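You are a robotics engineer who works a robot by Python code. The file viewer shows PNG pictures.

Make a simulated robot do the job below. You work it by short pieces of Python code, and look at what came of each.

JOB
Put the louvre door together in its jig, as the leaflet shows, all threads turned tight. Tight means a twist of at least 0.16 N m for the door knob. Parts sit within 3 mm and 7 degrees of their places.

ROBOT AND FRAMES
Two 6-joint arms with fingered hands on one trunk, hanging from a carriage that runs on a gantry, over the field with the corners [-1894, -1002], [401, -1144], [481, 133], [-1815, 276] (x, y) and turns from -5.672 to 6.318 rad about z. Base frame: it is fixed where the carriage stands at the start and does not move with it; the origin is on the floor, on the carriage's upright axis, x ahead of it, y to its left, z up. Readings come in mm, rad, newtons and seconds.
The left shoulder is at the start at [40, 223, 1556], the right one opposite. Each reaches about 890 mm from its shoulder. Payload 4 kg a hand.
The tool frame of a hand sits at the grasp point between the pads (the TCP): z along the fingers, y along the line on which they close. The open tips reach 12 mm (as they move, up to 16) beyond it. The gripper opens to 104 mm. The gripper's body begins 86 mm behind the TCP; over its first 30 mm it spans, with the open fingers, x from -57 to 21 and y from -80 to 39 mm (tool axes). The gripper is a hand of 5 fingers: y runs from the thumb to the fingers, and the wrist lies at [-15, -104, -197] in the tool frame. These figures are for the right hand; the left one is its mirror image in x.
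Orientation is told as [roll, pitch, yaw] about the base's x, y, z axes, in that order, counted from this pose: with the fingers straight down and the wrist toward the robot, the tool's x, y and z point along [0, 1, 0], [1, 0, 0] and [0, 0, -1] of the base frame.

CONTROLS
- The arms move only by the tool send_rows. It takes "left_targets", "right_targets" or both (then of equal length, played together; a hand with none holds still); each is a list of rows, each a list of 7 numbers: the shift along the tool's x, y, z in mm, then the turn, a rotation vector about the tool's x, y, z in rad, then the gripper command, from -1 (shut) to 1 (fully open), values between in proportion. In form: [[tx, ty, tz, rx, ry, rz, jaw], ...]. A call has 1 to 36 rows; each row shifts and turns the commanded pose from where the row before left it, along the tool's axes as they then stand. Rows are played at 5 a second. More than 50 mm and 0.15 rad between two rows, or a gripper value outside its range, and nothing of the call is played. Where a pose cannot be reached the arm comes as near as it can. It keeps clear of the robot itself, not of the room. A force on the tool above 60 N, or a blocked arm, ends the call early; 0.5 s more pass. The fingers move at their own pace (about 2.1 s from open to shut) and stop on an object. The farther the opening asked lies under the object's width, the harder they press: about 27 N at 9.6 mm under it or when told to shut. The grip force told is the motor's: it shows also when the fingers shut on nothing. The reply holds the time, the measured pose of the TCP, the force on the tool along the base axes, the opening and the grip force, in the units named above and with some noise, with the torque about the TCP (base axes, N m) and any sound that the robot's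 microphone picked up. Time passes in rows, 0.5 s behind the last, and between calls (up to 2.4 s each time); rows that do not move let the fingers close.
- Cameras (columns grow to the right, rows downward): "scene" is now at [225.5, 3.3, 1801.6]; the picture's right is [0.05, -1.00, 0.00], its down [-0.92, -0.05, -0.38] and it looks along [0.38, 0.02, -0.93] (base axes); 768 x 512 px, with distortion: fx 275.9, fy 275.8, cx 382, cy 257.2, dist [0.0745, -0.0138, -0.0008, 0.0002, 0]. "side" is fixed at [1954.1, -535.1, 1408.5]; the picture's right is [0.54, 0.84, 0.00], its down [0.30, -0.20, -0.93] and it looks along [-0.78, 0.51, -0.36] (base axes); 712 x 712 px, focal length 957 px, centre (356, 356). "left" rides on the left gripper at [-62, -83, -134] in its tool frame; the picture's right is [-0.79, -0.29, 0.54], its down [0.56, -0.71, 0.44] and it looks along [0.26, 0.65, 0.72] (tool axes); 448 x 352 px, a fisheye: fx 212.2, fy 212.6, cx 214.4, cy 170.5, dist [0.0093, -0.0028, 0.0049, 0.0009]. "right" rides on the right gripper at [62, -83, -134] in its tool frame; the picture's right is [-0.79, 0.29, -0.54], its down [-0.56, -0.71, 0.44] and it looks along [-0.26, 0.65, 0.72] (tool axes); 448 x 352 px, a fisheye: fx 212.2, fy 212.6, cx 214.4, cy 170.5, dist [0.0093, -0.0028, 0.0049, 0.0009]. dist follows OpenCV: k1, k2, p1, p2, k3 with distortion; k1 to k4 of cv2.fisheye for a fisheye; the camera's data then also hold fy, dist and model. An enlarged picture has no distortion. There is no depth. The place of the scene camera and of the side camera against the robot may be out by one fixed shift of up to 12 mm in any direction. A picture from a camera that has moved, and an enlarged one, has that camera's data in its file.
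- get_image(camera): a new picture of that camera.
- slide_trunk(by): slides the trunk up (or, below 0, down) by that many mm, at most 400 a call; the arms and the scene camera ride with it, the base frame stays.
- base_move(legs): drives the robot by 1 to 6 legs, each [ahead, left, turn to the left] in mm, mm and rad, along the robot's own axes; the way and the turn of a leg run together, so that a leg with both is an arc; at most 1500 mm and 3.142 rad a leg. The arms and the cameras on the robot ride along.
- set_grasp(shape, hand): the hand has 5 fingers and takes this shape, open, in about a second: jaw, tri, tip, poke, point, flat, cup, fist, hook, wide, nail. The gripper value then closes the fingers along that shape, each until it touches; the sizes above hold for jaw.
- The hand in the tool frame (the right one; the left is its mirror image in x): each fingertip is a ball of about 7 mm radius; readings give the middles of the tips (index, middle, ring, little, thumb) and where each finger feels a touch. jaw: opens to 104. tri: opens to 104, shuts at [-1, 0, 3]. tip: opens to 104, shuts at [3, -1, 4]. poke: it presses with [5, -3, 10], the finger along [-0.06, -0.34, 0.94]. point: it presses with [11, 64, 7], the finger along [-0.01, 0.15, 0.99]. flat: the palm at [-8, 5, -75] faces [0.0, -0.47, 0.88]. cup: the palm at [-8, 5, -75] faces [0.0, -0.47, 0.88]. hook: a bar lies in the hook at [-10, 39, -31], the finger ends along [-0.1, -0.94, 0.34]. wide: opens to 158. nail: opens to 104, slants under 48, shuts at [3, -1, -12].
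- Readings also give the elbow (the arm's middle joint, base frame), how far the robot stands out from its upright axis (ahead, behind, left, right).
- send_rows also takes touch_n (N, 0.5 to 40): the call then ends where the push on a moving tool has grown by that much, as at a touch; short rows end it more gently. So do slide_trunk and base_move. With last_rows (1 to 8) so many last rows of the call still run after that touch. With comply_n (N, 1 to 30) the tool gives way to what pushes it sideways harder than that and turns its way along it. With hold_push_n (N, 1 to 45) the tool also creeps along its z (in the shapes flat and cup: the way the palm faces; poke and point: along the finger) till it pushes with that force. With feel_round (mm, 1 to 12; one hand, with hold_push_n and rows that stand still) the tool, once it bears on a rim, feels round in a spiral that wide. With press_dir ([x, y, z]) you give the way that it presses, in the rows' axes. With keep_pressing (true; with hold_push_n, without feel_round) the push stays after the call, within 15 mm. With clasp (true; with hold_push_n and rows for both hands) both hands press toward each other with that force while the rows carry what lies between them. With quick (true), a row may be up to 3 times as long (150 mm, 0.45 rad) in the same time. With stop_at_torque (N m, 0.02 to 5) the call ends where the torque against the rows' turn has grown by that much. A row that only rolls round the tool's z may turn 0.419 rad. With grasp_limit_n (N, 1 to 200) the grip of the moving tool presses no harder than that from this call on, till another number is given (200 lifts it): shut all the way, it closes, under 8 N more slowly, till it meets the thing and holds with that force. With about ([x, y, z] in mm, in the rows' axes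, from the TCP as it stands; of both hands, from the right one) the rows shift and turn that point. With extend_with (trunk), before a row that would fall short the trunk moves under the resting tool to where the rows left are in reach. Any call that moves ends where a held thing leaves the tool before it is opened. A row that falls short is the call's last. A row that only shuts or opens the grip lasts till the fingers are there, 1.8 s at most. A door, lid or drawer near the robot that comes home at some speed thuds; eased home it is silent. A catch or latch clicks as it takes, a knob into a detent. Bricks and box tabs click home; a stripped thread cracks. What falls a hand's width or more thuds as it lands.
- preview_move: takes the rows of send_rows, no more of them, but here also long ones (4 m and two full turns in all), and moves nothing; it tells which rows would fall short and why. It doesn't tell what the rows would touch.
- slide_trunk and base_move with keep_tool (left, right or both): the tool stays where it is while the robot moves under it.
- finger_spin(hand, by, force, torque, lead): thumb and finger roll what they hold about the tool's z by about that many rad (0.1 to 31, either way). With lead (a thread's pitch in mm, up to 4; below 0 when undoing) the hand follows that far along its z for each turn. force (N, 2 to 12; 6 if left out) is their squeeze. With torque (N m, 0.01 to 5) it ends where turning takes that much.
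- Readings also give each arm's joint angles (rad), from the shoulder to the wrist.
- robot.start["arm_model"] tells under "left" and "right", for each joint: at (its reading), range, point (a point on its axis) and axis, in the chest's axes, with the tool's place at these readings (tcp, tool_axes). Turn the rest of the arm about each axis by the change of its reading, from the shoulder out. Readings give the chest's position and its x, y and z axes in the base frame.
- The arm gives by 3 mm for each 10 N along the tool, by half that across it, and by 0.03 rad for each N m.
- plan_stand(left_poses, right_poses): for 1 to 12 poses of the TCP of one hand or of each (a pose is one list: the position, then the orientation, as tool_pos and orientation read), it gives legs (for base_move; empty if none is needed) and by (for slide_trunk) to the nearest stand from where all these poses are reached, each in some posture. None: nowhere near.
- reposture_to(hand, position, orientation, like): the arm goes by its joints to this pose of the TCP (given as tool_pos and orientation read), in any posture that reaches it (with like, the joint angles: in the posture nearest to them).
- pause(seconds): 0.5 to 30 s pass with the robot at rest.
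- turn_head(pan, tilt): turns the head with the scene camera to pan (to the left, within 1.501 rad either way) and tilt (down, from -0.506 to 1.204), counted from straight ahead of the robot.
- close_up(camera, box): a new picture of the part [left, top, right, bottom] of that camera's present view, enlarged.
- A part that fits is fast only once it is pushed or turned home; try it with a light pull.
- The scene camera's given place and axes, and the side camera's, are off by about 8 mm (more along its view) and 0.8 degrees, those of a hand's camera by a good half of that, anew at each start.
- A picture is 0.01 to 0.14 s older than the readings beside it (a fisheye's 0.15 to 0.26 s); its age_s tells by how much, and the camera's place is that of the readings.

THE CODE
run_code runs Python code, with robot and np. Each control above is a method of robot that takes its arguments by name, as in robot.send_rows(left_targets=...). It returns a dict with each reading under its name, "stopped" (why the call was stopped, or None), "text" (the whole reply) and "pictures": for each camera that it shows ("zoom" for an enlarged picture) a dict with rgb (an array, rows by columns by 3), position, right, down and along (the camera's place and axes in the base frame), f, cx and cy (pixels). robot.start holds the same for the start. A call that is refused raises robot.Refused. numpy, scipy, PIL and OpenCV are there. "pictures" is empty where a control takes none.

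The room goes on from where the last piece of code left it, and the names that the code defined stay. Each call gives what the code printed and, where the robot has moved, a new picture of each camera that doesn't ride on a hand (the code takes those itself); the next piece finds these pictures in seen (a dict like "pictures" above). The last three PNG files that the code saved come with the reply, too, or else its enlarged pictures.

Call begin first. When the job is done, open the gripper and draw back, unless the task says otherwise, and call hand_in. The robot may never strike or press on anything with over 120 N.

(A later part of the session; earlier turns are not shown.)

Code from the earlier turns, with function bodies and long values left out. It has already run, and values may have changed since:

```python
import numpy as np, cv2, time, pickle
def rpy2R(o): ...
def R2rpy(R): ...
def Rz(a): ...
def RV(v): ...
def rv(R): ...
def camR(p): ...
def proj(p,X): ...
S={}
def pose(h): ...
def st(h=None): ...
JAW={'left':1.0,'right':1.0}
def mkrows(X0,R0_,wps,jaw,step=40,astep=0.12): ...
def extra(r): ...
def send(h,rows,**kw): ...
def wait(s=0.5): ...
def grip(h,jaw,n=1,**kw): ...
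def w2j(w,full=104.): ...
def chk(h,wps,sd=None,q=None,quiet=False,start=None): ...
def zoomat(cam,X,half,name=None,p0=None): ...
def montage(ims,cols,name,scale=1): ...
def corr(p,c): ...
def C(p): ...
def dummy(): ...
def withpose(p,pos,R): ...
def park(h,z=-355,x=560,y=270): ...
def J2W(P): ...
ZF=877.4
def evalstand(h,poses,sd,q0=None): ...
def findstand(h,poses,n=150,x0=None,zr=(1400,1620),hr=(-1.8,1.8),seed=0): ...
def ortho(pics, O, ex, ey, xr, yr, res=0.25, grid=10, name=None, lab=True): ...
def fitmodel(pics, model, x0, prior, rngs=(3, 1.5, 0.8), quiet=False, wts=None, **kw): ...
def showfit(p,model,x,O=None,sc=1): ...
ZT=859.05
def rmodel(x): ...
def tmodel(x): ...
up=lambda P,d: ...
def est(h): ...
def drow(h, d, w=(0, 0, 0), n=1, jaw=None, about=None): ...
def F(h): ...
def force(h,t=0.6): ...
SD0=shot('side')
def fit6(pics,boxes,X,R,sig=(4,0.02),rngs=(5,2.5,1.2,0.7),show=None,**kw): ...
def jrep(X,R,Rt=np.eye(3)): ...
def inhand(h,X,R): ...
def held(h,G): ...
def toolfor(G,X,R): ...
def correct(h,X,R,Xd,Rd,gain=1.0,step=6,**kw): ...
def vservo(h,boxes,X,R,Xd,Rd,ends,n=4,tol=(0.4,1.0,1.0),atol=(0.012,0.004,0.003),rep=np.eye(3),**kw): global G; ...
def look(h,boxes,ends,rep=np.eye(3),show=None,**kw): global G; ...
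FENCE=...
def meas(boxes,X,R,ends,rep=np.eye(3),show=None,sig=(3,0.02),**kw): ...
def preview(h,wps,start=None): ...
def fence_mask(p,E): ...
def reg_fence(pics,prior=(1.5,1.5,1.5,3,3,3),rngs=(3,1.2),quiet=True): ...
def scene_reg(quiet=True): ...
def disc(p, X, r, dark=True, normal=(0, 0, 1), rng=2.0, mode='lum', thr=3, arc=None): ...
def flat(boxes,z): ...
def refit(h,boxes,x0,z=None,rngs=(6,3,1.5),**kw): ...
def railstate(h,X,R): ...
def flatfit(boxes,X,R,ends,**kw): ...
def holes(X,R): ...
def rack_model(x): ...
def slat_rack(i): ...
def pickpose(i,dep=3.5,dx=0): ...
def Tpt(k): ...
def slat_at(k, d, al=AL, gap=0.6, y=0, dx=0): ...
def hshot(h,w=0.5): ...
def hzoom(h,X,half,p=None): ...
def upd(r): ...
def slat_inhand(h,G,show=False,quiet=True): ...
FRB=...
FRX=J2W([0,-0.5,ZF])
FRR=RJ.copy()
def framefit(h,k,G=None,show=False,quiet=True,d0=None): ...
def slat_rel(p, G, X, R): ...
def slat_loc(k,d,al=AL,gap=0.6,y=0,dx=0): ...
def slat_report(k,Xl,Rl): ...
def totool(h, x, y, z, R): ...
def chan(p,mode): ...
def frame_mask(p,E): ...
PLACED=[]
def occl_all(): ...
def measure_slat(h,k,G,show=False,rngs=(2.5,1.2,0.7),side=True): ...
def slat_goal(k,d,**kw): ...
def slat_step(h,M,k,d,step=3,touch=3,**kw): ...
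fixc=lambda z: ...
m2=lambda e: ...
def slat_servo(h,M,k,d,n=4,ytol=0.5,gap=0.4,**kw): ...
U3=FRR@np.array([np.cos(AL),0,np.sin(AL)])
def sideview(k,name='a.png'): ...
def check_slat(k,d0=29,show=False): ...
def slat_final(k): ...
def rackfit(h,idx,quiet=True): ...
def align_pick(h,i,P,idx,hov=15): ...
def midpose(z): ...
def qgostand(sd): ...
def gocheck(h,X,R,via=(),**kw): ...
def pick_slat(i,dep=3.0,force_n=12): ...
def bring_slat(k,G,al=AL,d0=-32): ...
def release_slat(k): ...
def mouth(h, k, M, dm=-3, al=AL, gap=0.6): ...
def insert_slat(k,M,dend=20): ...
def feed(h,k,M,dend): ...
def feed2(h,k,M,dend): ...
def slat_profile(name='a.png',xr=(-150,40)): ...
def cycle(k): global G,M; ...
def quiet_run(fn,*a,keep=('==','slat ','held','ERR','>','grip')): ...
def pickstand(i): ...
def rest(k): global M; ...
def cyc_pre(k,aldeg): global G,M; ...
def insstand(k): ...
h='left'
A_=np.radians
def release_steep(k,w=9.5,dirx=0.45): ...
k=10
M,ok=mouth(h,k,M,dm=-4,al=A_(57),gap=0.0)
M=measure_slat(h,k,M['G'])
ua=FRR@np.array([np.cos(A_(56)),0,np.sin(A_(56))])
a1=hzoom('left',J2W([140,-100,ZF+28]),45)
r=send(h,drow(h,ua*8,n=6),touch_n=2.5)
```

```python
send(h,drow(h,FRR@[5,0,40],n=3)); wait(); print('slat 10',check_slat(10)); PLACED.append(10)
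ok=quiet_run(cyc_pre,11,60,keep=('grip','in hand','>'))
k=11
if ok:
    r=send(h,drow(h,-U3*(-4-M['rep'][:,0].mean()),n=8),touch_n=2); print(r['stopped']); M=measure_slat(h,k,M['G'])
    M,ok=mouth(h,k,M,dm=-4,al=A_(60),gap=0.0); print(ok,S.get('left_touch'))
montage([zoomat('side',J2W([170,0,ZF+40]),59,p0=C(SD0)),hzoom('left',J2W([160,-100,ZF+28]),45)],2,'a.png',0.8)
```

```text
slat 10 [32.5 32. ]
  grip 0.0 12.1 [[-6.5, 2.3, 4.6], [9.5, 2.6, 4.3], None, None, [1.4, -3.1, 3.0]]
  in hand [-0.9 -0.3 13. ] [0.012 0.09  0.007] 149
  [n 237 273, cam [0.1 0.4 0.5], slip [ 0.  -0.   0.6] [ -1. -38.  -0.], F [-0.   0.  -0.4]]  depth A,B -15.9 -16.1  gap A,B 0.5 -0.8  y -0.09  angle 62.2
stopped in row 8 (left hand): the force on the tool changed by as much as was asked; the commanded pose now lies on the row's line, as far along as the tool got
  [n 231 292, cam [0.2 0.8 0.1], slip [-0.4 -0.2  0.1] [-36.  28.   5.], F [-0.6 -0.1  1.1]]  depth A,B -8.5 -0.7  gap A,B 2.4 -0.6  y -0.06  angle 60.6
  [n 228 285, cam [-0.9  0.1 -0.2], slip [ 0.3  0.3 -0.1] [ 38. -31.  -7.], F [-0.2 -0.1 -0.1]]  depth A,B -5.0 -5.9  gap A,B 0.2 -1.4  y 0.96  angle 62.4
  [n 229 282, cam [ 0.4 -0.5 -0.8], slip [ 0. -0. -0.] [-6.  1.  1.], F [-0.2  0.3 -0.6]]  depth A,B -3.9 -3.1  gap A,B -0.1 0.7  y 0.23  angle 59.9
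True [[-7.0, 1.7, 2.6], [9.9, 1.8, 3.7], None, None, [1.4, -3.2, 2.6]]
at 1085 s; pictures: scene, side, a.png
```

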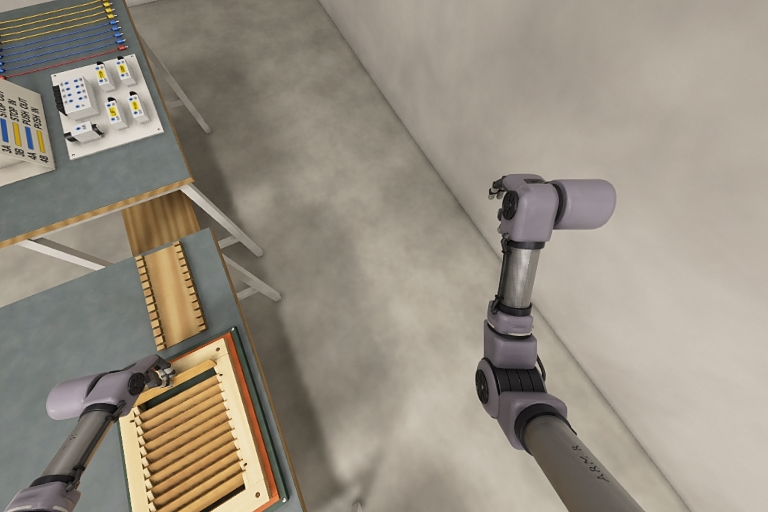

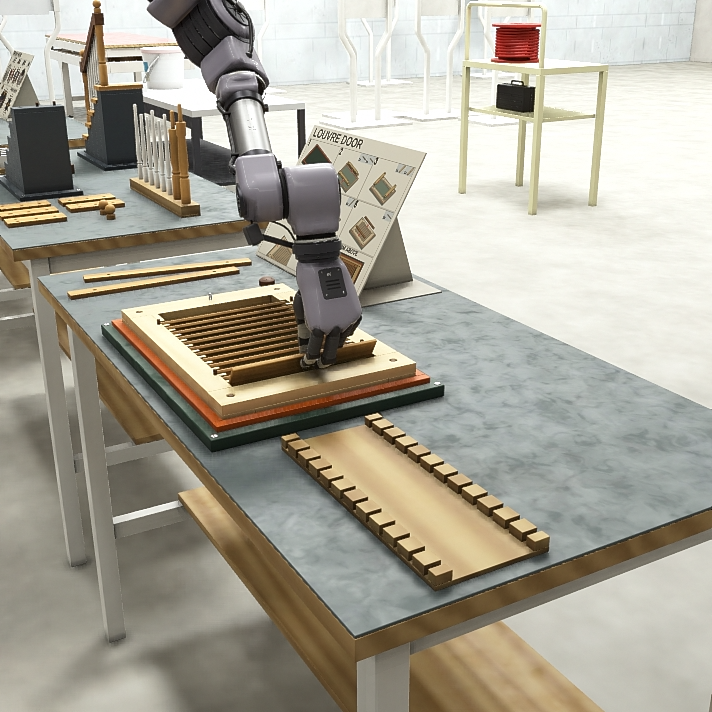

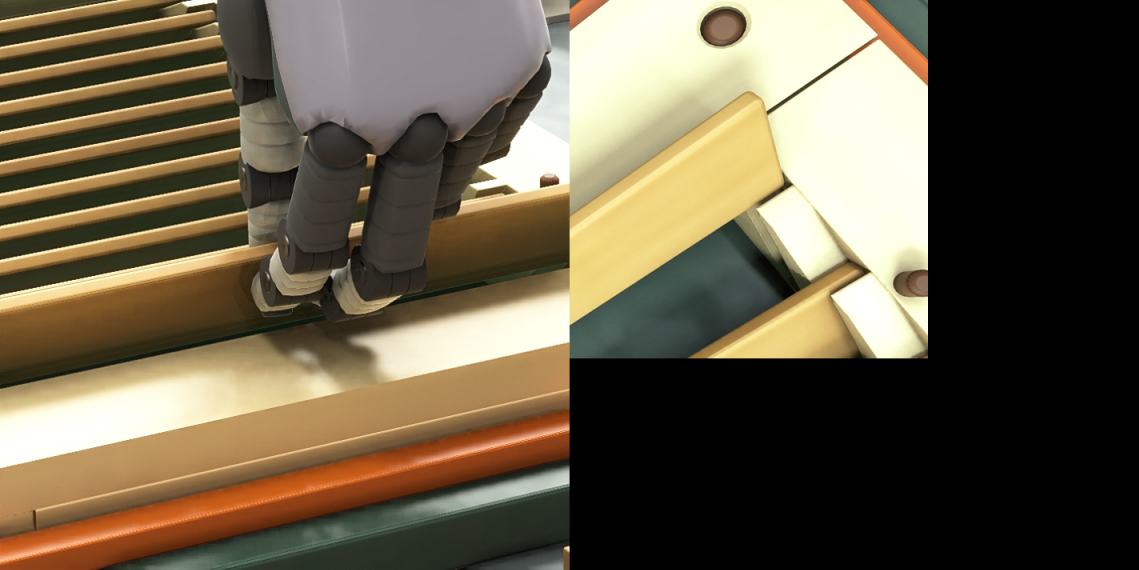

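```python
slat_step(h,M,k,3.2,al=A_(58.5),gap=0.0,y=0.3,step=1.2,touch=2); M=measure_slat(h,k,M['G']); print(S.get('left_touch'))
if M['rep'][:,0].min()>0.5:
    grip(h,w2j(8),n=4); wait(1.0); print('  after opening',S['left_width'],F(h),S.get('left_touch'))
    ua=FRR@np.array([np.cos(A_(56)),0,np.sin(A_(56))])
    r=send(h,drow(h,ua*3,n=3,jaw=w2j(12))+[[0,0,0,0,0,0,w2j(12)]]*2,touch_n=2.5); wait(0.7); print(r['stopped'],S['left_width'],F(h),S.get('left_touch'))
    a1=hzoom('left',J2W([160,-100,ZF+28]),45)
    r=send(h,drow(h,ua*8,n=6),touch_n=2.5); wait(0.7); print(r['stopped'],F(h),S.get('left_touch'))
montage([cv2.resize(zoomat('side',J2W([170,0,ZF+40]),59,p0=C(SD0))['rgb'],(448,448),interpolation=cv2.INTER_AREA),a1,hzoom('left',J2W([160,-100,ZF+28]),45)],3,'a.png')
```

```text
[n 215 201, cam [-0.7  0.4 -0.3], slip [ 0.2  0.2 -0.3] [-6. 10. -7.], F [-0.1 -0.4  0.2]]  depth A,B 1.9 3.4  gap A,B 0.4 -0.7  y 0.74  angle 58.1
[[-5.3, 3.0, 2.4], [10.9, 2.2, 4.2], None, None, [1.4, -2.6, 3.1]]
  after opening 6.0 [0.4  0.14 0.27] [[-4.4, 7.8, 7.0], None, None, None, None]
None 10.9 [ 0.38 -0.21  0.32] [[-6.7, 5.6, 1.7], None, None, None, None]
None [ 0.06 -0.07 -0.11] None
at 1095 s; pictures: scene, side, a.png
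```

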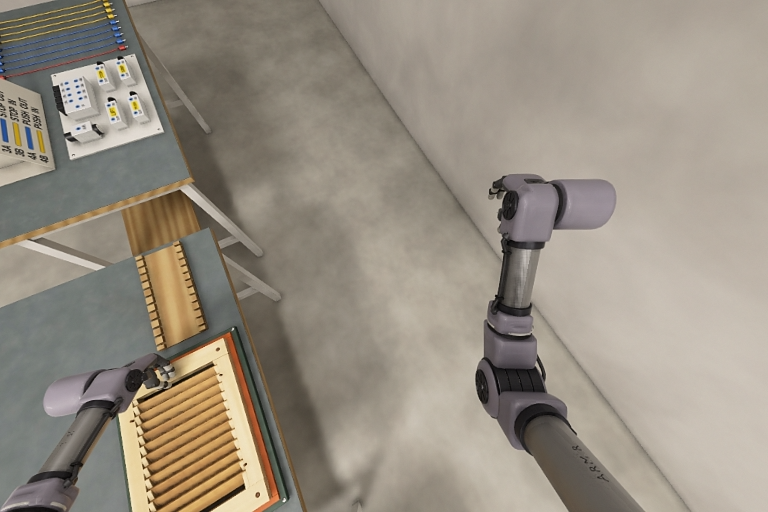

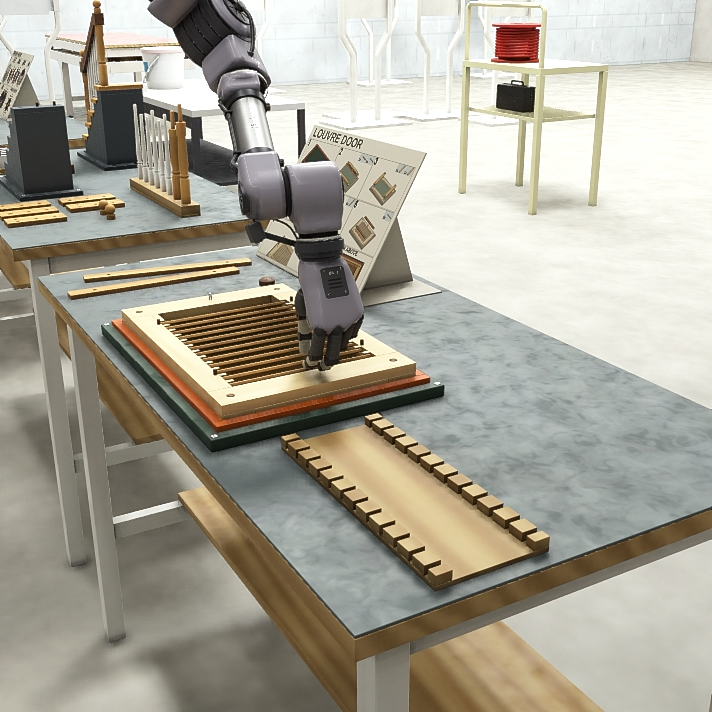

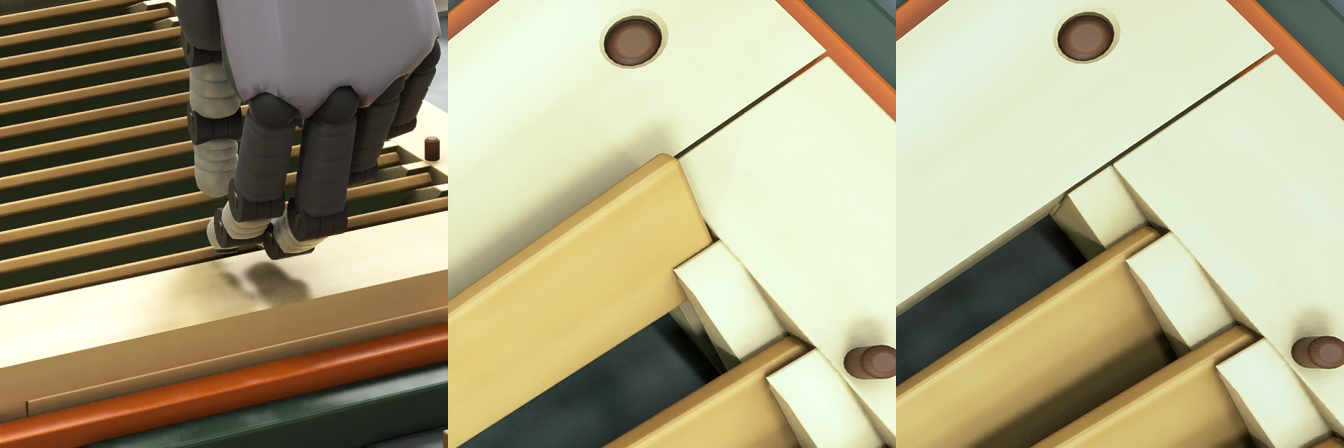

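```python
send(h,drow(h,FRR@[5,0,45],n=3)); PLACED.append(11)
gocheck(h,*midpose(S['chest position'][2]-415),via=[up(pose(h),30)],step=40); park('left'); park('right')
qgostand([440,60,-0.061,1600]); wait()
print([check_slat(k).tolist() for k in range(12)])
sc,c=scene_reg(False)
zt=[corr(zoomat('scene',J2W([a,b,ZF+28]),64,p0=corr(sc,c)),c) for a in(-130,0,130) for b in(-75,75)]
m=lambda d:(FRB,FRX+FRR@d[:3],FRR@RV(d[3:]))
zs_=[C(zoomat('side',J2W([a,b,ZF+20]),59,p0=C(SD0))) for a,b in((200,-130),(200,130),(-200,-130),(-200,130))]
d,obs=fitmodel(zt+zs_,m,np.zeros(6),[2,2,0.3,0.001,0.001,0.004],rngs=(2,1,0.7),mode='G',mask=frame_mask,occl=[FENCE]+occl_all()[1:],step=4)
ortho(zt,FRX+[0,0,28.4],FRR[:,0],FRR[:,1],(-240,240),(-165,165),res=0.4,grid=20,name='a.png')
montage([ortho(zt,FRX+[0,0,28.4],FRR[:,0],FRR[:,1],(a-15,a+15),(b-12,b+12),res=0.1,grid=5) for a,b in((-120,115),(120,115),(-120,-115),(120,-115))],4,'b.png')
```

```text
[[31.7, 31.4], [31.7, 31.4], [31.9, 31.4], [31.9, 31.4], [32.0, 31.5], [32.1, 31.6], [32.0, 31.6], [32.0, 31.6], [32.3, 31.6], [32.3, 31.8], [32.4, 31.9], [32.3, 31.9]]
reg [-1.13  2.8   1.49  3.28  0.25 -0.3 ] [(0, 0, 1, 60), (0, 1, 1, 60), (1, 1, 1, 64), (0, 0, 1, 60), (0, 1, 1, 60), (1, 1, 0, 64)] mad 0.08944962813565285
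fit [0.1308, 0.174, 2.0367, -0.0016, -0.0009, -0.0007] n/mad [(116, 0.08), (116, 0.11), (65, 0.15), (64, 0.18), (126, 0.14), (125, 0.19)] sd [0.028, 0.019, 0.068, 0.001, 0.001, 0.0]
at 1106 s; pictures: scene, side, a.png, b.png
```

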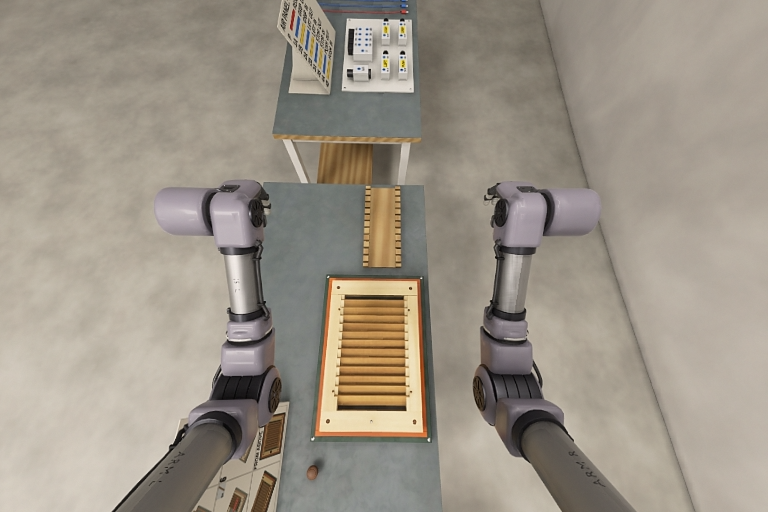

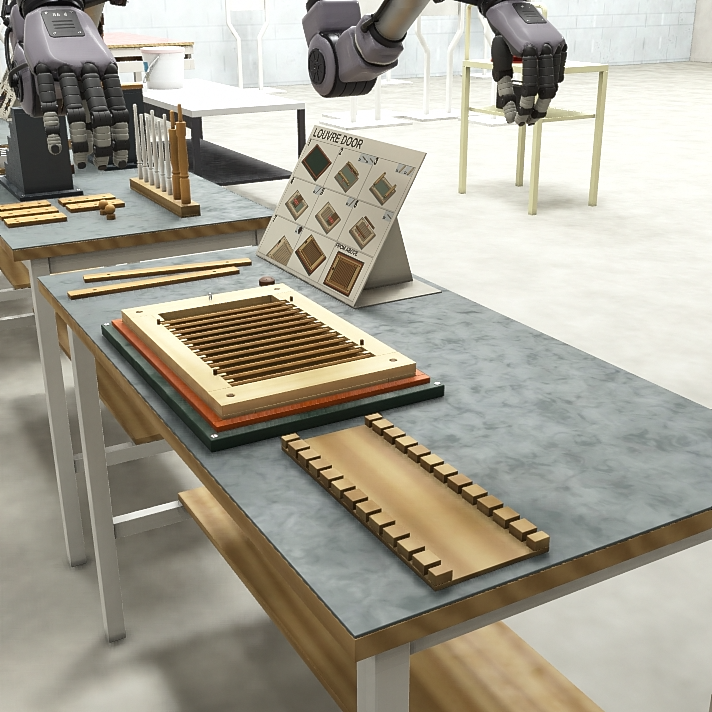

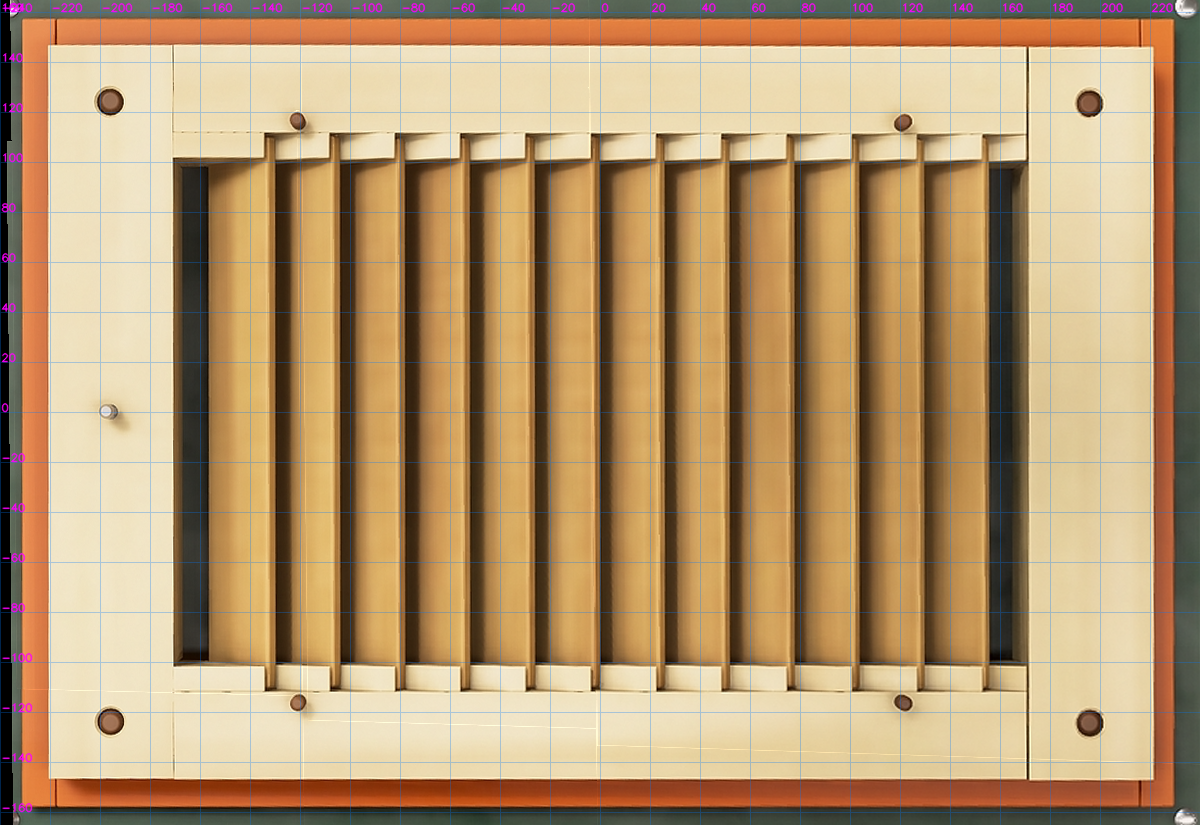

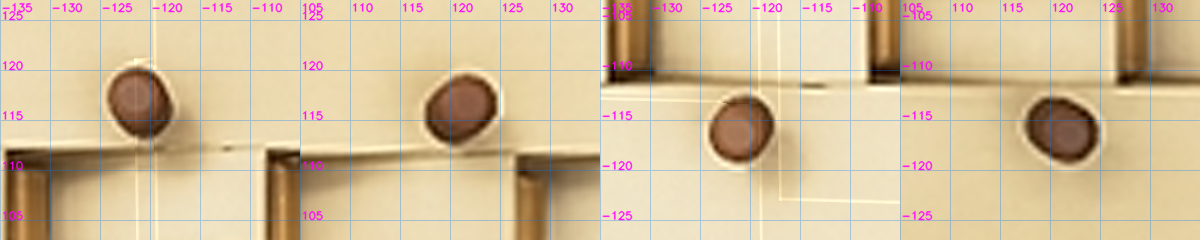

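```python
xs1=np.array([250.05,97.75,np.pi/2-0.0613]); xs2=np.array([183.2,152.2,np.pi/2-0.2103])
PS=(np.array([xs1[0],xs1[1],ZT+12.5]),rpy2R([0,0,xs1[2]-np.pi/2]))
sS=np.array([-260,-200,-0.08,1540.]); print(evalstand('left',[PS,up(PS,120)],sS))
grip('left',w2j(42),n=3,grasp_limit_n=20)
qgostand(sS)
gocheck('left',*up(PS,35),via=[up(PS,140)])
p=hshot('left')
def strip_pics(h,X,R,p,side=True):
    ps=[hzoom(h,X+R@[a,0,5],hf,p) for a,hf in((-150,36),(-70,45),(150,30))]+[p]
    if side: ps+=[C(zoomat('side',X+R@[a,0,5],59,p0=C(SD0))) for a in(-90,90)]
    return ps
ps=strip_pics('left',np.array([xs1[0],xs1[1],ZT]),Rz(xs1[2]),p)
x,obs=fitmodel(ps,tmodel,[xs1[0],xs1[1],ZT,xs1[2],338,28,10],[4,4,0.5,0.02,2,1,2],rngs=(4,2,1),mode='sat',thr=3,inner=True)
montage([cv2.resize(showfit(ps[i],tmodel,x,obs[i]),(448,448),interpolation=cv2.INTER_AREA) for i in(0,2,4)],3,'a.png')
print('hole',disc(ps[0],np.array([x[0],x[1],x[2]+x[6]])+Rz(x[3])@[-120.5,0,0],3.5), np.array([x[0],x[1],x[2]+x[6]])+Rz(x[3])@[-120.5,0,0])
```

```text
(np.float64(0.37963623210750697), [array([ 0.101,  0.13 ,  0.   ,  1.123,  0.181, -0.583, -0.069]), array([-0.003,  0.183,  0.   ,  1.625,  0.162, -0.976,  0.035])])
fit [253.0748, 98.3396, 859.5264, 1.508, 338.3114, 28.473, 8.8794] n/mad [(46, 0.12), (56, 0.18), (47, 0.06), (176, 0.17), (126, 0.05), (118, 0.04)] sd [0.03, 0.106, 0.037, 0.0, 0.212, 0.059, 0.044]
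hole (array([244.935, -21.215, 868.406]), np.float64(3.3724095484423464), 0.035545329807807) [245.509 -21.923 868.406]
at 1116 s; pictures: scene, side, a.png
```

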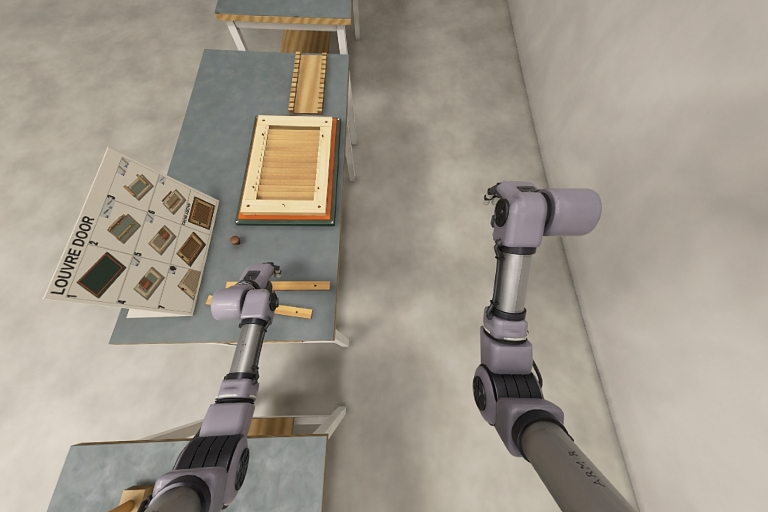

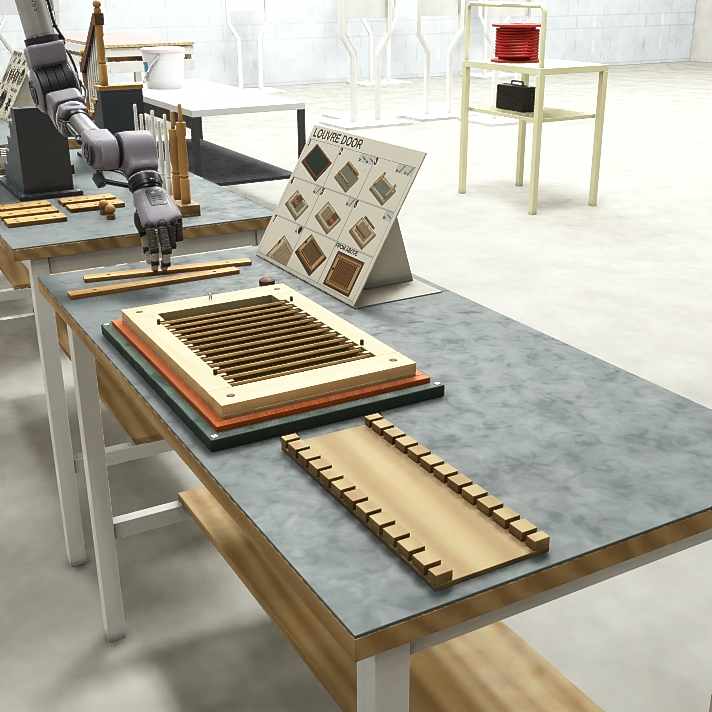

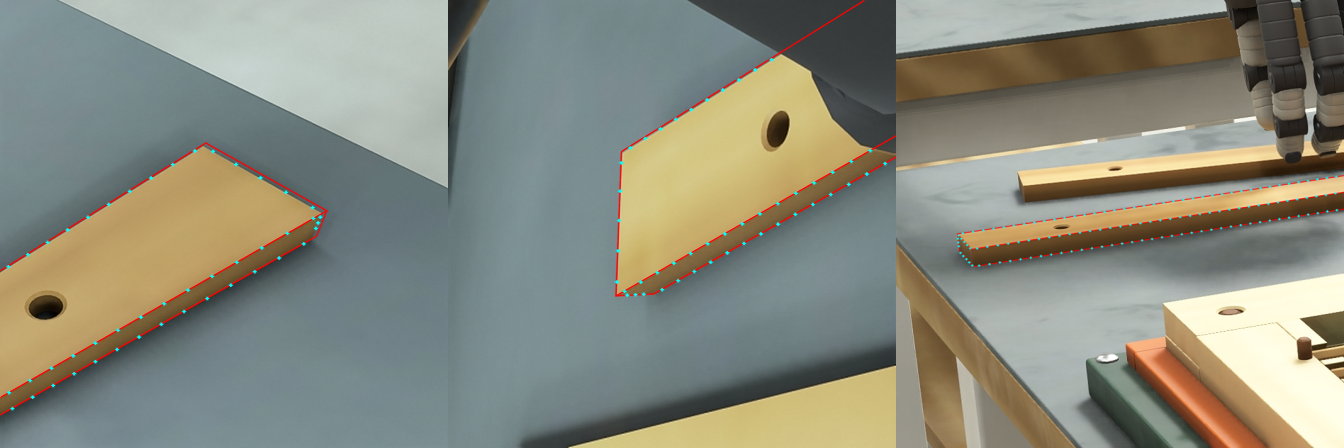

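```python
TB=[((-169.1,-14.1,0),(169.1,14.1,9.0),1)]
def pick_strip(xs,h='left',fn=12):
    xs,p,obs=refit(h,TB,xs,rngs=(5,2.5,1.2),mode='sat',thr=3,inner=True)
    if fitmodel.n<90: raise RuntimeError('strip not where expected')
    PS=(np.array([xs[0],xs[1],ZT+12.5]),rpy2R([0,0,xs[2]-np.pi/2]))
    send(h,mkrows(*p['T'],[up(PS,6)],JAW[h],8,0.05),touch_n=3); wait(0.5)
    r=send(h,drow(h,[0,0,-10],n=14),touch_n=1.5); print(r['stopped'],force(h),S.get(h+'_touch'),est(h)[0]-PS[0])
    grip(h,w2j(32),n=2); grip(h,-1,n=6,grasp_limit_n=fn); print(force(h),S[h+'_width'],S.get(h+'_touch'))
    z0=est(h)[0][2]
    send(h,drow(h,[0,0,15],n=6)); print(force(h),S[h+'_width'],S.get(h+'_touch'))
    p=hshot(h); Xt,Rt=p['T']; X0=np.array([xs[0],xs[1],ZT+Xt[2]-z0]); Rr=Rz(xs[2])
    ps=strip_pics(h,X0,Rr,p)
    m=lambda d:(TB,X0+Rr@d[:3],Rr@RV(d[3:]))
    d,obs=fitmodel(ps,m,np.zeros(6),[3,3,3,0.1,0.04,0.05],rngs=(7,4,2,1),mode='sat',thr=3,inner=True)
    montage([cv2.resize(showfit(ps[i],m,d,obs[i]),(448,448),interpolation=cv2.INTER_AREA) for i in(0,2,4)]+[cv2.resize(zoomat('side',X0,25,p0=C(SD0))['rgb'],(448,448),interpolation=cv2.INTER_AREA)],4,'a.png',0.8)
    _,X,R=m(d); return (Rt.T@(X-Xt),Rt.T@R)
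grip('left',w2j(38),n=2)
G=pick_strip(np.array([x[0],x[1],x[3]])); print(G)
```

```text
fit [253.1831, 98.6641, 1.5076] n/mad [(182, 0.17)] sd [0.041, 0.176, 0.0]
stopped in row 11 (left hand): the force on the tool changed by as much as was asked; the commanded pose now lies on the row's line, as far along as the tool got (array([ 0.26, -0.07,  0.12]), array([-0.02,  0.02,  0.  ])) None [1.081 0.351 0.237]
(array([-0.01,  0.09, -0.19]), array([0.01, 0.02, 0.  ])) 23.3 [[-7.2, 14.7, 4.3], [9.6, 14.7, 3.8], None, None, [-0.3, -14.5, 5.6]]
(array([ 0.08,  0.14, -0.34]), array([ 0.01, -0.03,  0.  ])) 23.1 [[-6.7, 14.9, 3.5], [10.3, 14.8, 4.2], None, None, [1.3, -13.4, 2.4]]
fit [-1.03, -2.4296, -0.159, 0.0047, -0.0257, -0.0005] n/mad [(38, 0.03), (46, 0.03), (52, 0.07), (180, 0.29), (115, 0.09), (90, 0.12)] sd [0.089, 0.041, 0.03, 0.002, 0.0, 0.0]
(array([-1.217,  0.453, 12.795]), array([[ 1.   ,  0.002, -0.024],
       [ 0.002, -1.   ,  0.005],
       [-0.024, -0.005, -1.   ]]))
at 1129 s; pictures: scene, side, a.png
```

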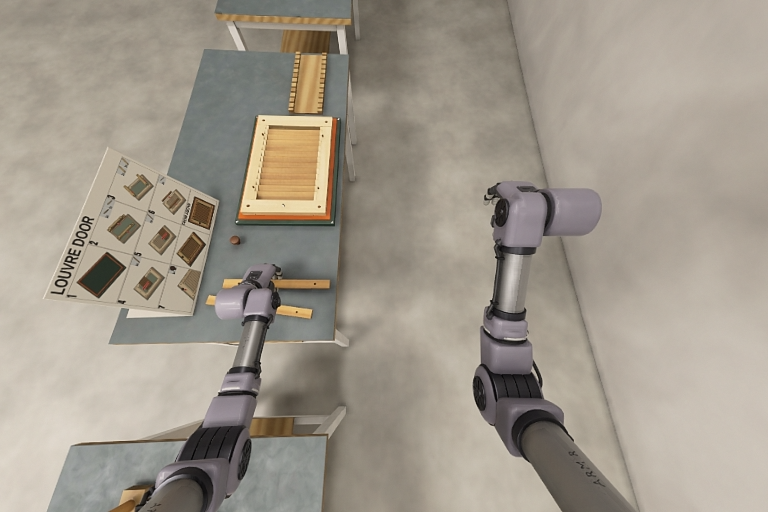

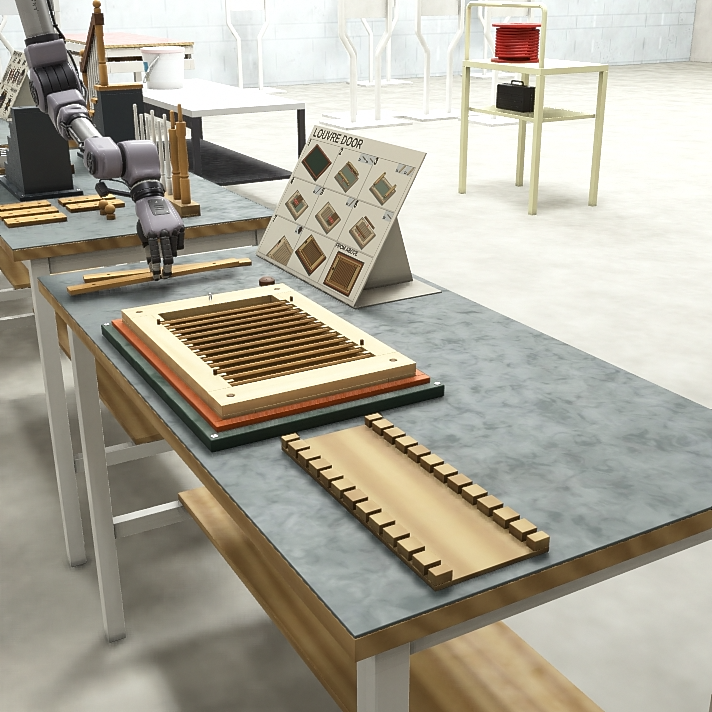

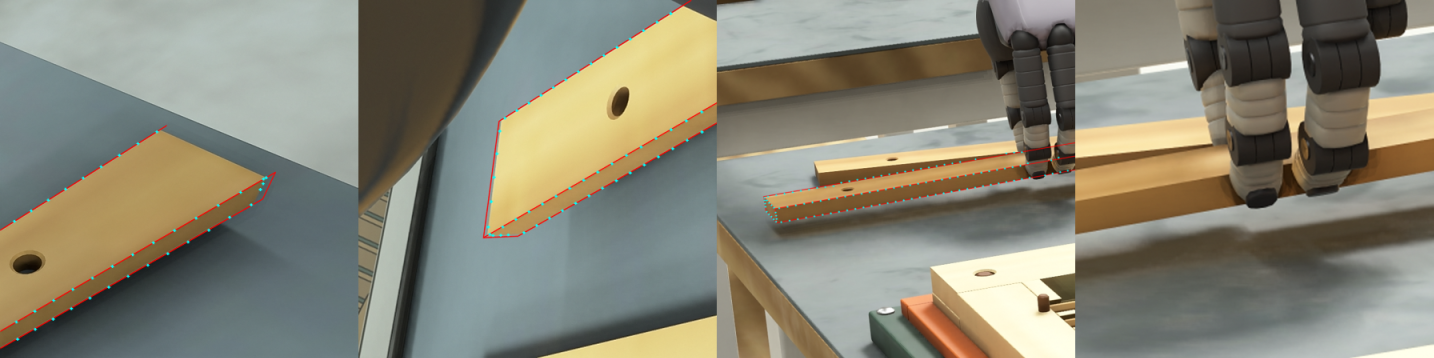

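```python
r=send(h,drow(h,[0,0,-16],n=10),touch_n=1.5); print(r['stopped'])
grip(h,w2j(36),n=3); wait()
def regrip_strip(xs,h='left',fn=12):
    r=send(h,[[0,0,0,0,0,0,w2j(34)]]*5,hold_push_n=4); print(extra(r)[:200],S[h+'_tool_pos'],S[h+'_wrist_force'])
    r=send(h,[[0,0,0,0,0,0,-1.]]*7,hold_push_n=4,grasp_limit_n=fn); print(S[h+'_tool_pos'],S[h+'_wrist_force'],S[h+'_width'],S.get(h+'_touch'))
    send(h,drow(h,[0,0,16],n=6)); print(force(h),S[h+'_width'],S.get(h+'_touch'))
    p=hshot(h); Xt,Rt=p['T']; X0=np.array([Xt[0],Xt[1],Xt[2]-11.5]); Rr=Rz(xs[2])
    ps=strip_pics(h,X0,Rr,p,side=False)
    m=lambda d:(TB,X0+Rr@d[:3],Rr@RV(d[3:]))
    d,obs=fitmodel(ps,m,np.zeros(6),[3,3,3,0.1,0.04,0.05],rngs=(7,4,2,1),mode='sat',thr=3,inner=True)
    montage([cv2.resize(showfit(ps[i],m,d,obs[i]),(448,448),interpolation=cv2.INTER_AREA) for i in(0,2)]+[cv2.resize(zoomat('side',X0,25,p0=C(SD0))['rgb'],(448,448),interpolation=cv2.INTER_AREA)],3,'a.png',0.8)
    _,X,R=m(d); return (Rt.T@(X-Xt),Rt.T@R)
G=regrip_strip(np.array([x[0],x[1],x[3]])); print(G)
```

```text
stopped in row 10 (left hand): the force on the tool changed by as much as was asked; the commanded pose now lies on the row's line, as far along as the tool got
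left_mean force: [0.29, -0.09, 3.94] | left_touch: [[-12.4, 26.1, 12.2], -, -, -, [-3.4, -29.0, 11.8]] | right_mean force: [0.05, -0.11, 0.16] | left joints allow a turn about the tool's z of: [1.222, [258.2, 99.2, 872.9] [0.8, 0.4, 3.1]
[256.0, 100.3, 872.3] [0.4, -0.9, 5.1] 20.6 [[-6.7, 12.0, 3.8], [9.7, 12.7, 4.3], None, None, [0.1, -18.2, 4.9]]
(array([ 0.31,  0.44, -0.86]), array([-0.01,  0.  ,  0.02])) 20.4 [[-7.3, 12.3, 3.8], [10.1, 12.1, 3.9], None, None, [0.4, -15.7, 2.8]]
fit [1.0009, 2.2779, -1.6782, 0.011, 0.035, -0.011] n/mad [(43, 0.09), (42, 0.04), (51, 0.11), (179, 0.21)] sd [0.348, 0.104, 0.142, 0.004, 0.002, 0.001]
(array([ 0.983, -2.278, 13.18 ]), array([[ 0.999,  0.011,  0.036],
       [ 0.011, -1.   ,  0.011],
       [ 0.036, -0.011, -0.999]]))
at 1140 s; pictures: scene, side, a.png
```

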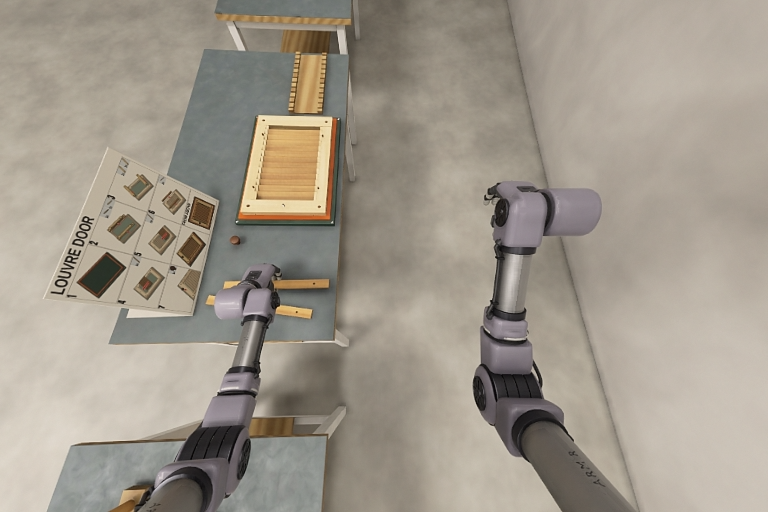

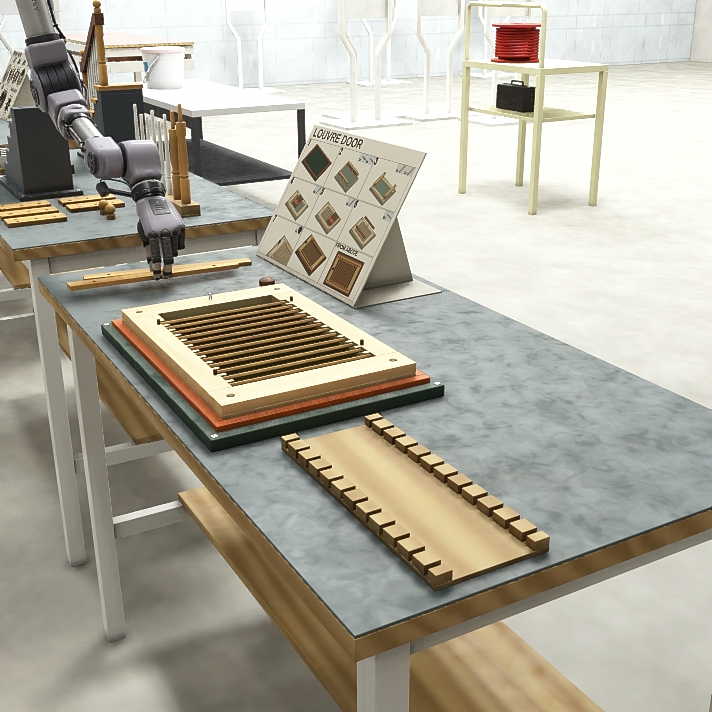

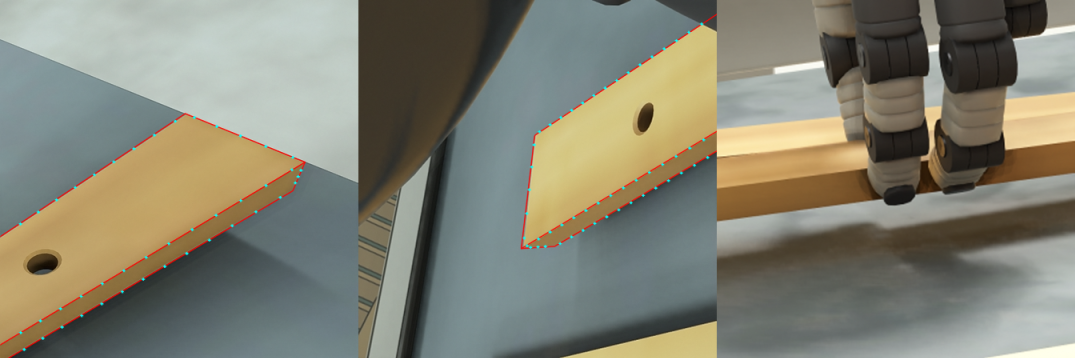

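```python
def strip_inhand(h,G,quiet=True):
    p=hshot(h); Xt,Rt=p['T']; X0,Rr=Xt+Rt@G[0],Rt@G[1]
    ps=strip_pics(h,X0,Rr,p,side=False); m=lambda d:(TB,X0+Rr@d[:3],Rr@RV(d[3:]))
    d,obs=fitmodel(ps,m,np.zeros(6),[3,3,3,0.1,0.04,0.05],rngs=(5,2,1),mode='sat',thr=3,inner=True,quiet=quiet)
    _,X,R=m(d); print('  in-hand change',np.round(d[:3],2),np.round(d[3:]*1000,1),fitmodel.n); return (Rt.T@(X-Xt),Rt.T@R)
wait(6); G=strip_inhand(h,G)
send(h,drow(h,[0,0,25],n=1)+drow(h,[0,0,-25],n=1)+drow(h,[0,25,0],n=1)+drow(h,[0,-25,0],n=1)); wait(5); G=strip_inhand(h,G); print(G,S['left_width'],S.get('left_touch')); dummy()
```

```text
in-hand change [-0.09  0.19  0.05] [-3.2 -3.8 11.4] 261
  in-hand change [ 0.26 -0.21 -0.1 ] [  3.8 -16.8  -1.7] 266
(array([ 1.162, -2.262, 13.237]), array([[ 1.   ,  0.001,  0.016],
       [ 0.001, -1.   ,  0.012],
       [ 0.016, -0.012, -1.   ]])) 20.1 [[-6.6, 11.7, 3.6], [10.0, 12.1, 3.8], None, None, [1.1, -15.5, 5.2]]
at 1154 s; pictures: scene, side, a.png
```

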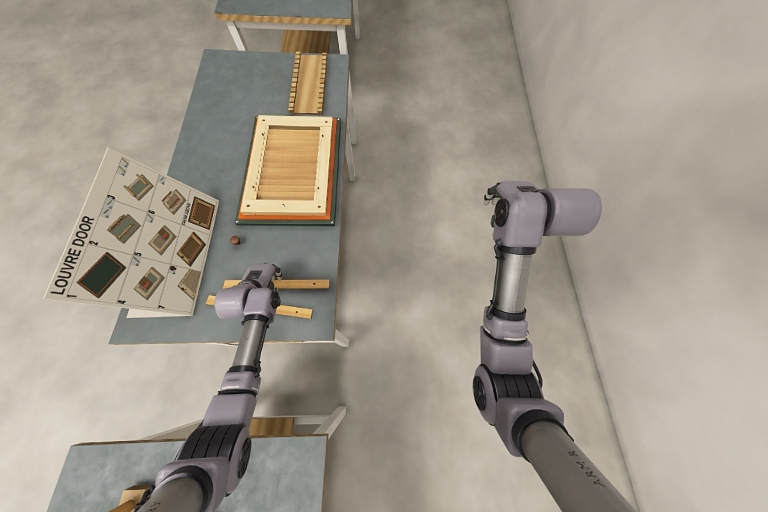

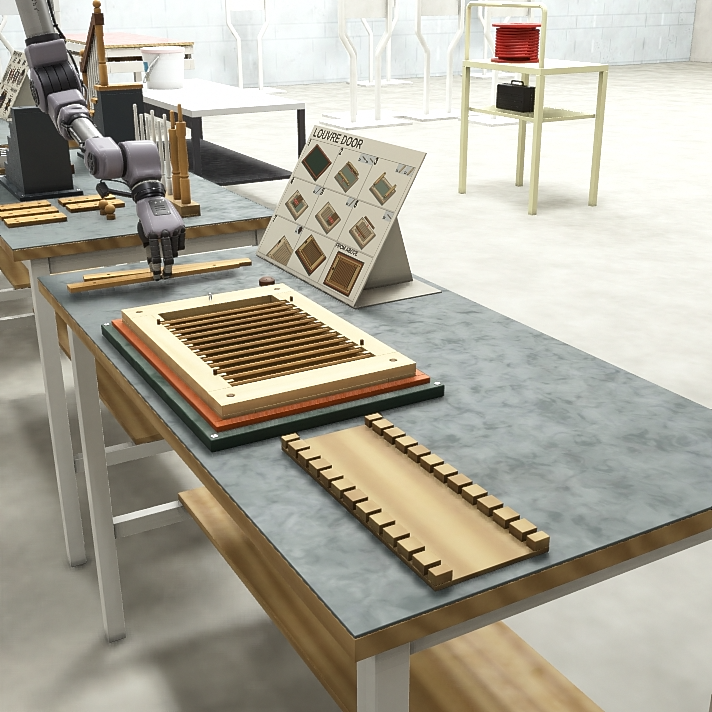

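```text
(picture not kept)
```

```python
lib17=r'''
ZS=28.4
def strip_goal(sg,z,dx=0,dy=0,yaw=0):
    return FRX+FRR@[dx,sg*115.7+dy,ZS+z],FRR@Rz(np.pi+yaw)
def reg_hand(h,pts,occ=()):
    p=hshot(h); zs=[]
    for q in pts:
        P=J2W(np.array(q)+[0,0,ZF]); uv=proj(p,P)
        if np.hypot(*(uv-[214,170]))<205 and 8<uv[1]<344: zs.append(hzoom(h,P,38,p))
    m=lambda d:(FRB,FRX+FRR@d[:3],FRR@RV(d[3:]))
    d,obs=fitmodel(zs+[p],m,np.zeros(6),[1.2,1.2,1.0,0.002,0.002,0.003],rngs=(3.5,1.8,0.8),quiet=True,mode='G',mask=frame_mask,occl=[FENCE]+list(occ)+occl_all()[1:],step=4)
    _,Xf,Rf=m(d); Rc=FRR@Rf.T
    fixp=lambda P:FRX+Rc@(P-Xf)
    fixc=lambda z:withpose(z,fixp(z['position']),Rc@camR(z))
    return p,fixc,(fixp(p['T'][0]),Rc@p['T'][1]),d,fitmodel.n
def measure_strip(h,sg,G,show=False,rngs=(3,1.5,0.7),pegs=False):
    Xt,Rt=est(h); X,R=Xt+Rt@G[0],Rt@G[1]
    p,fixc,(Xt,Rt),d,nf=reg_hand(h,[[130,sg*146,28],[200,sg*120,28],[220,sg*40,28],[50,sg*146,28],[100,-sg*146,28],[-150,sg*146,28],[-210,sg*90,28]],[(X,R,[TB[0][:2]])])
    X,R=Xt+Rt@G[0],Rt@G[1]
    ps=[fixc(hzoom(h,X+R@[a,0,5],hf,p)) for a,hf in((-142,38),(-70,45),(142,32))]
    ps+=[C(zoomat('side',X+R@[a,0,0],59,p0=C(SD0))) for a in(-110,110)]
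    m2=lambda e:(TB,X+R@e[:3],R@RV(e[3:]))
    e,obs=fitmodel(ps,m2,np.zeros(6),[1.5,1.5,1.5,0.03,0.02,0.02],rngs=rngs,quiet=True,mode='sat',step=3,thr=2.5,inner=True,occl=occl_all()[:1])
    ns=fitmodel.n; _,X,R=m2(e)
    if show: montage([cv2.resize(showfit(ps[i],m2,e,obs[i]),(448,448),interpolation=cv2.INTER_AREA) for i in (0,2,3,4)],4,'a.png',0.85)
    H=np.array([FRR.T@(X+R@[a,0,0]-FRX)-[-a,sg*115.7,ZS] for a in(120.6,-120.6)])
    roll=np.degrees(np.arcsin(R[2,1]))
    print('  [n %d %d cam %s slip %s %s F %s] holes L %s R %s roll %.1f'%(nf,ns,np.round(d[:3],1),np.round(e[:3],1),np.round(e[3:]*1000),np.round(F(h),1),np.round(H[0],1),np.round(H[1],1),roll))
    return dict(G=(Rt.T@(X-Xt),Rt.T@R),X=X,R=R,T=(Xt,Rt),H=H,ns=ns,ps=ps)
def strip_step(h,M,sg,z,step=3,touch=2,gain=1.0,**kw):
    Xg,Rg=strip_goal(sg,z,**kw); Xg=M['X']+(Xg-M['X'])*gain; Rg=RV(rv(Rg@M['R'].T)*gain)@M['R']; Xt,Rt=toolfor(M['G'],Xg,Rg)
    r=send(h,mkrows(*M['T'],[(Xt,Rt)],JAW[h],step,0.03),touch_n=touch)
    if r['stopped']: print('  >',r['stopped'][:90])
    return r
'''
open('lib17.py','w').write(lib17); exec(lib17)
QS=toolfor(G,*strip_goal(1,0)); print(R2rpy(QS[1]))
sT=findstand('left',[QS,up(QS,80)],n=60,x0=[230,-280,0.3,1560],zr=(1550,1600),hr=(0.0,0.35))
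X,R=pose(h)
gocheck(h,X+[0,-70,110],R,via=[(X+[0,0,60],R)],step=20)
qgostand(sT); st(h); print(S.get('left_touch'))
X,R=pose(h); via=[(np.array([740,90,X[2]]),R),(np.array([740,130,990]),QS[1]),up(QS,60)]
ok,out=chk(h,via+[up(QS,22)]); dummy()
```

```text
[ 0.016 -0.012  1.511]
stand [ 391.21 -387.56    0.   1593.09] score 0.61
    [ 0.05  0.36  0.    0.87 -0.37 -0.92  1.72]
    [-0.1   0.46  0.    1.31 -0.22 -1.21  1.63]
left pos [862.2, -113.1, 1054.1] ori [0.002, -0.001, 0.015] F [0.2, -0.2, -0.5] T [-0.04, 0.02, -0.02] w 20.0 g 11.7 q [-0.   -0.01  0.    1.68 -0.01 -1.03  0.  ]
[[-6.8, 11.8, 3.3], [10.3, 12.3, 3.8], None, None, [1.5, -16.6, 3.4]]
  q [-0.45  0.73  0.    1.79  0.51 -0.66  0.25] err 0.0 marg 0.48 dq 0.11 elbow [ 333.   65. 1349.]
  q [-0.06  0.31  0.    1.33 -0.37 -1.26  1.63] err 0.0 marg 0.71 dq 0.13 elbow [ 429.  -59. 1265.]
  q [-0.02  0.41  0.    1.18 -0.27 -1.14  1.62] err 0.0 marg 0.76 dq 0.08 elbow [ 441.  -25. 1278.]
  q [ 0.05  0.37  0.    0.97 -0.34 -1.    1.67] err 0.0 marg 0.77 dq 0.21 elbow [ 463.  -38. 1275.]
at 1162 s; pictures: scene, side, a.png
```

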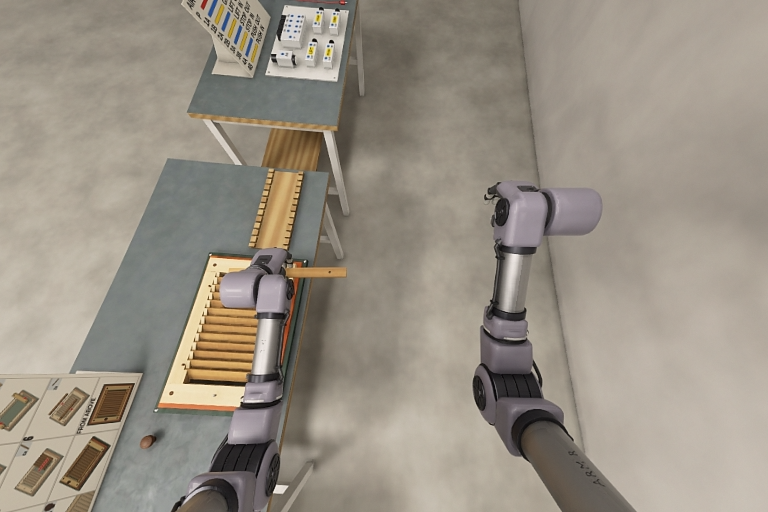

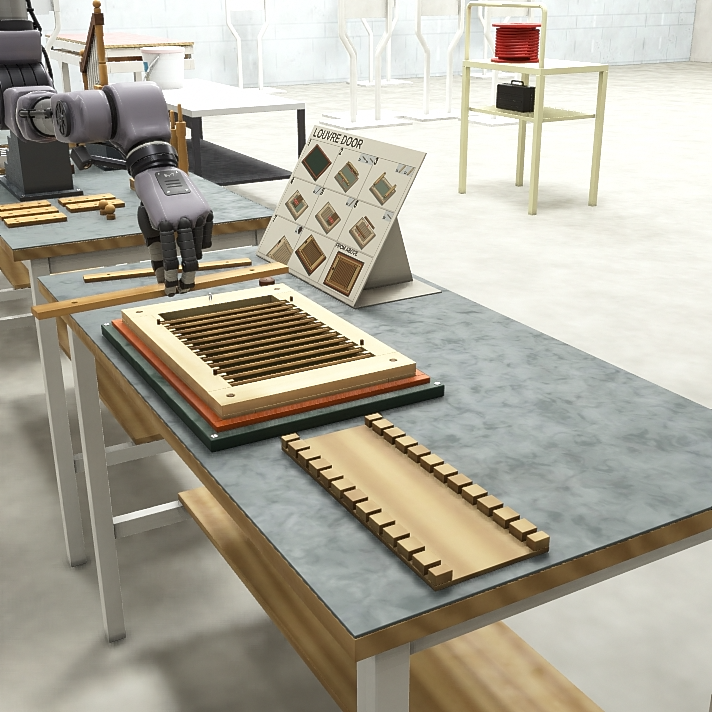

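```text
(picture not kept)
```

```python
gocheck(h,*up(QS,24),via=[(np.array([800,50,1020]),R)]+via[1:],step=20,astep=0.08)
G=strip_inhand(h,G)
M=measure_strip(h,1,G,show=True)
```

```text
in-hand change [-0.35 -0.46 -0.71] [-40.1  -7.3   8.1] 260
  [n 58 697 cam [-0.9 -0.4  0.5] slip [-3.3  0.4  0.5] [ 5. -8.  4.] F [-0.   0.2 -0.6]] holes L [ 3.4 -2.8 24.5] R [ 3.3  0.6 21.8] roll -1.9
at 1170 s; pictures: scene, side, a.png
```

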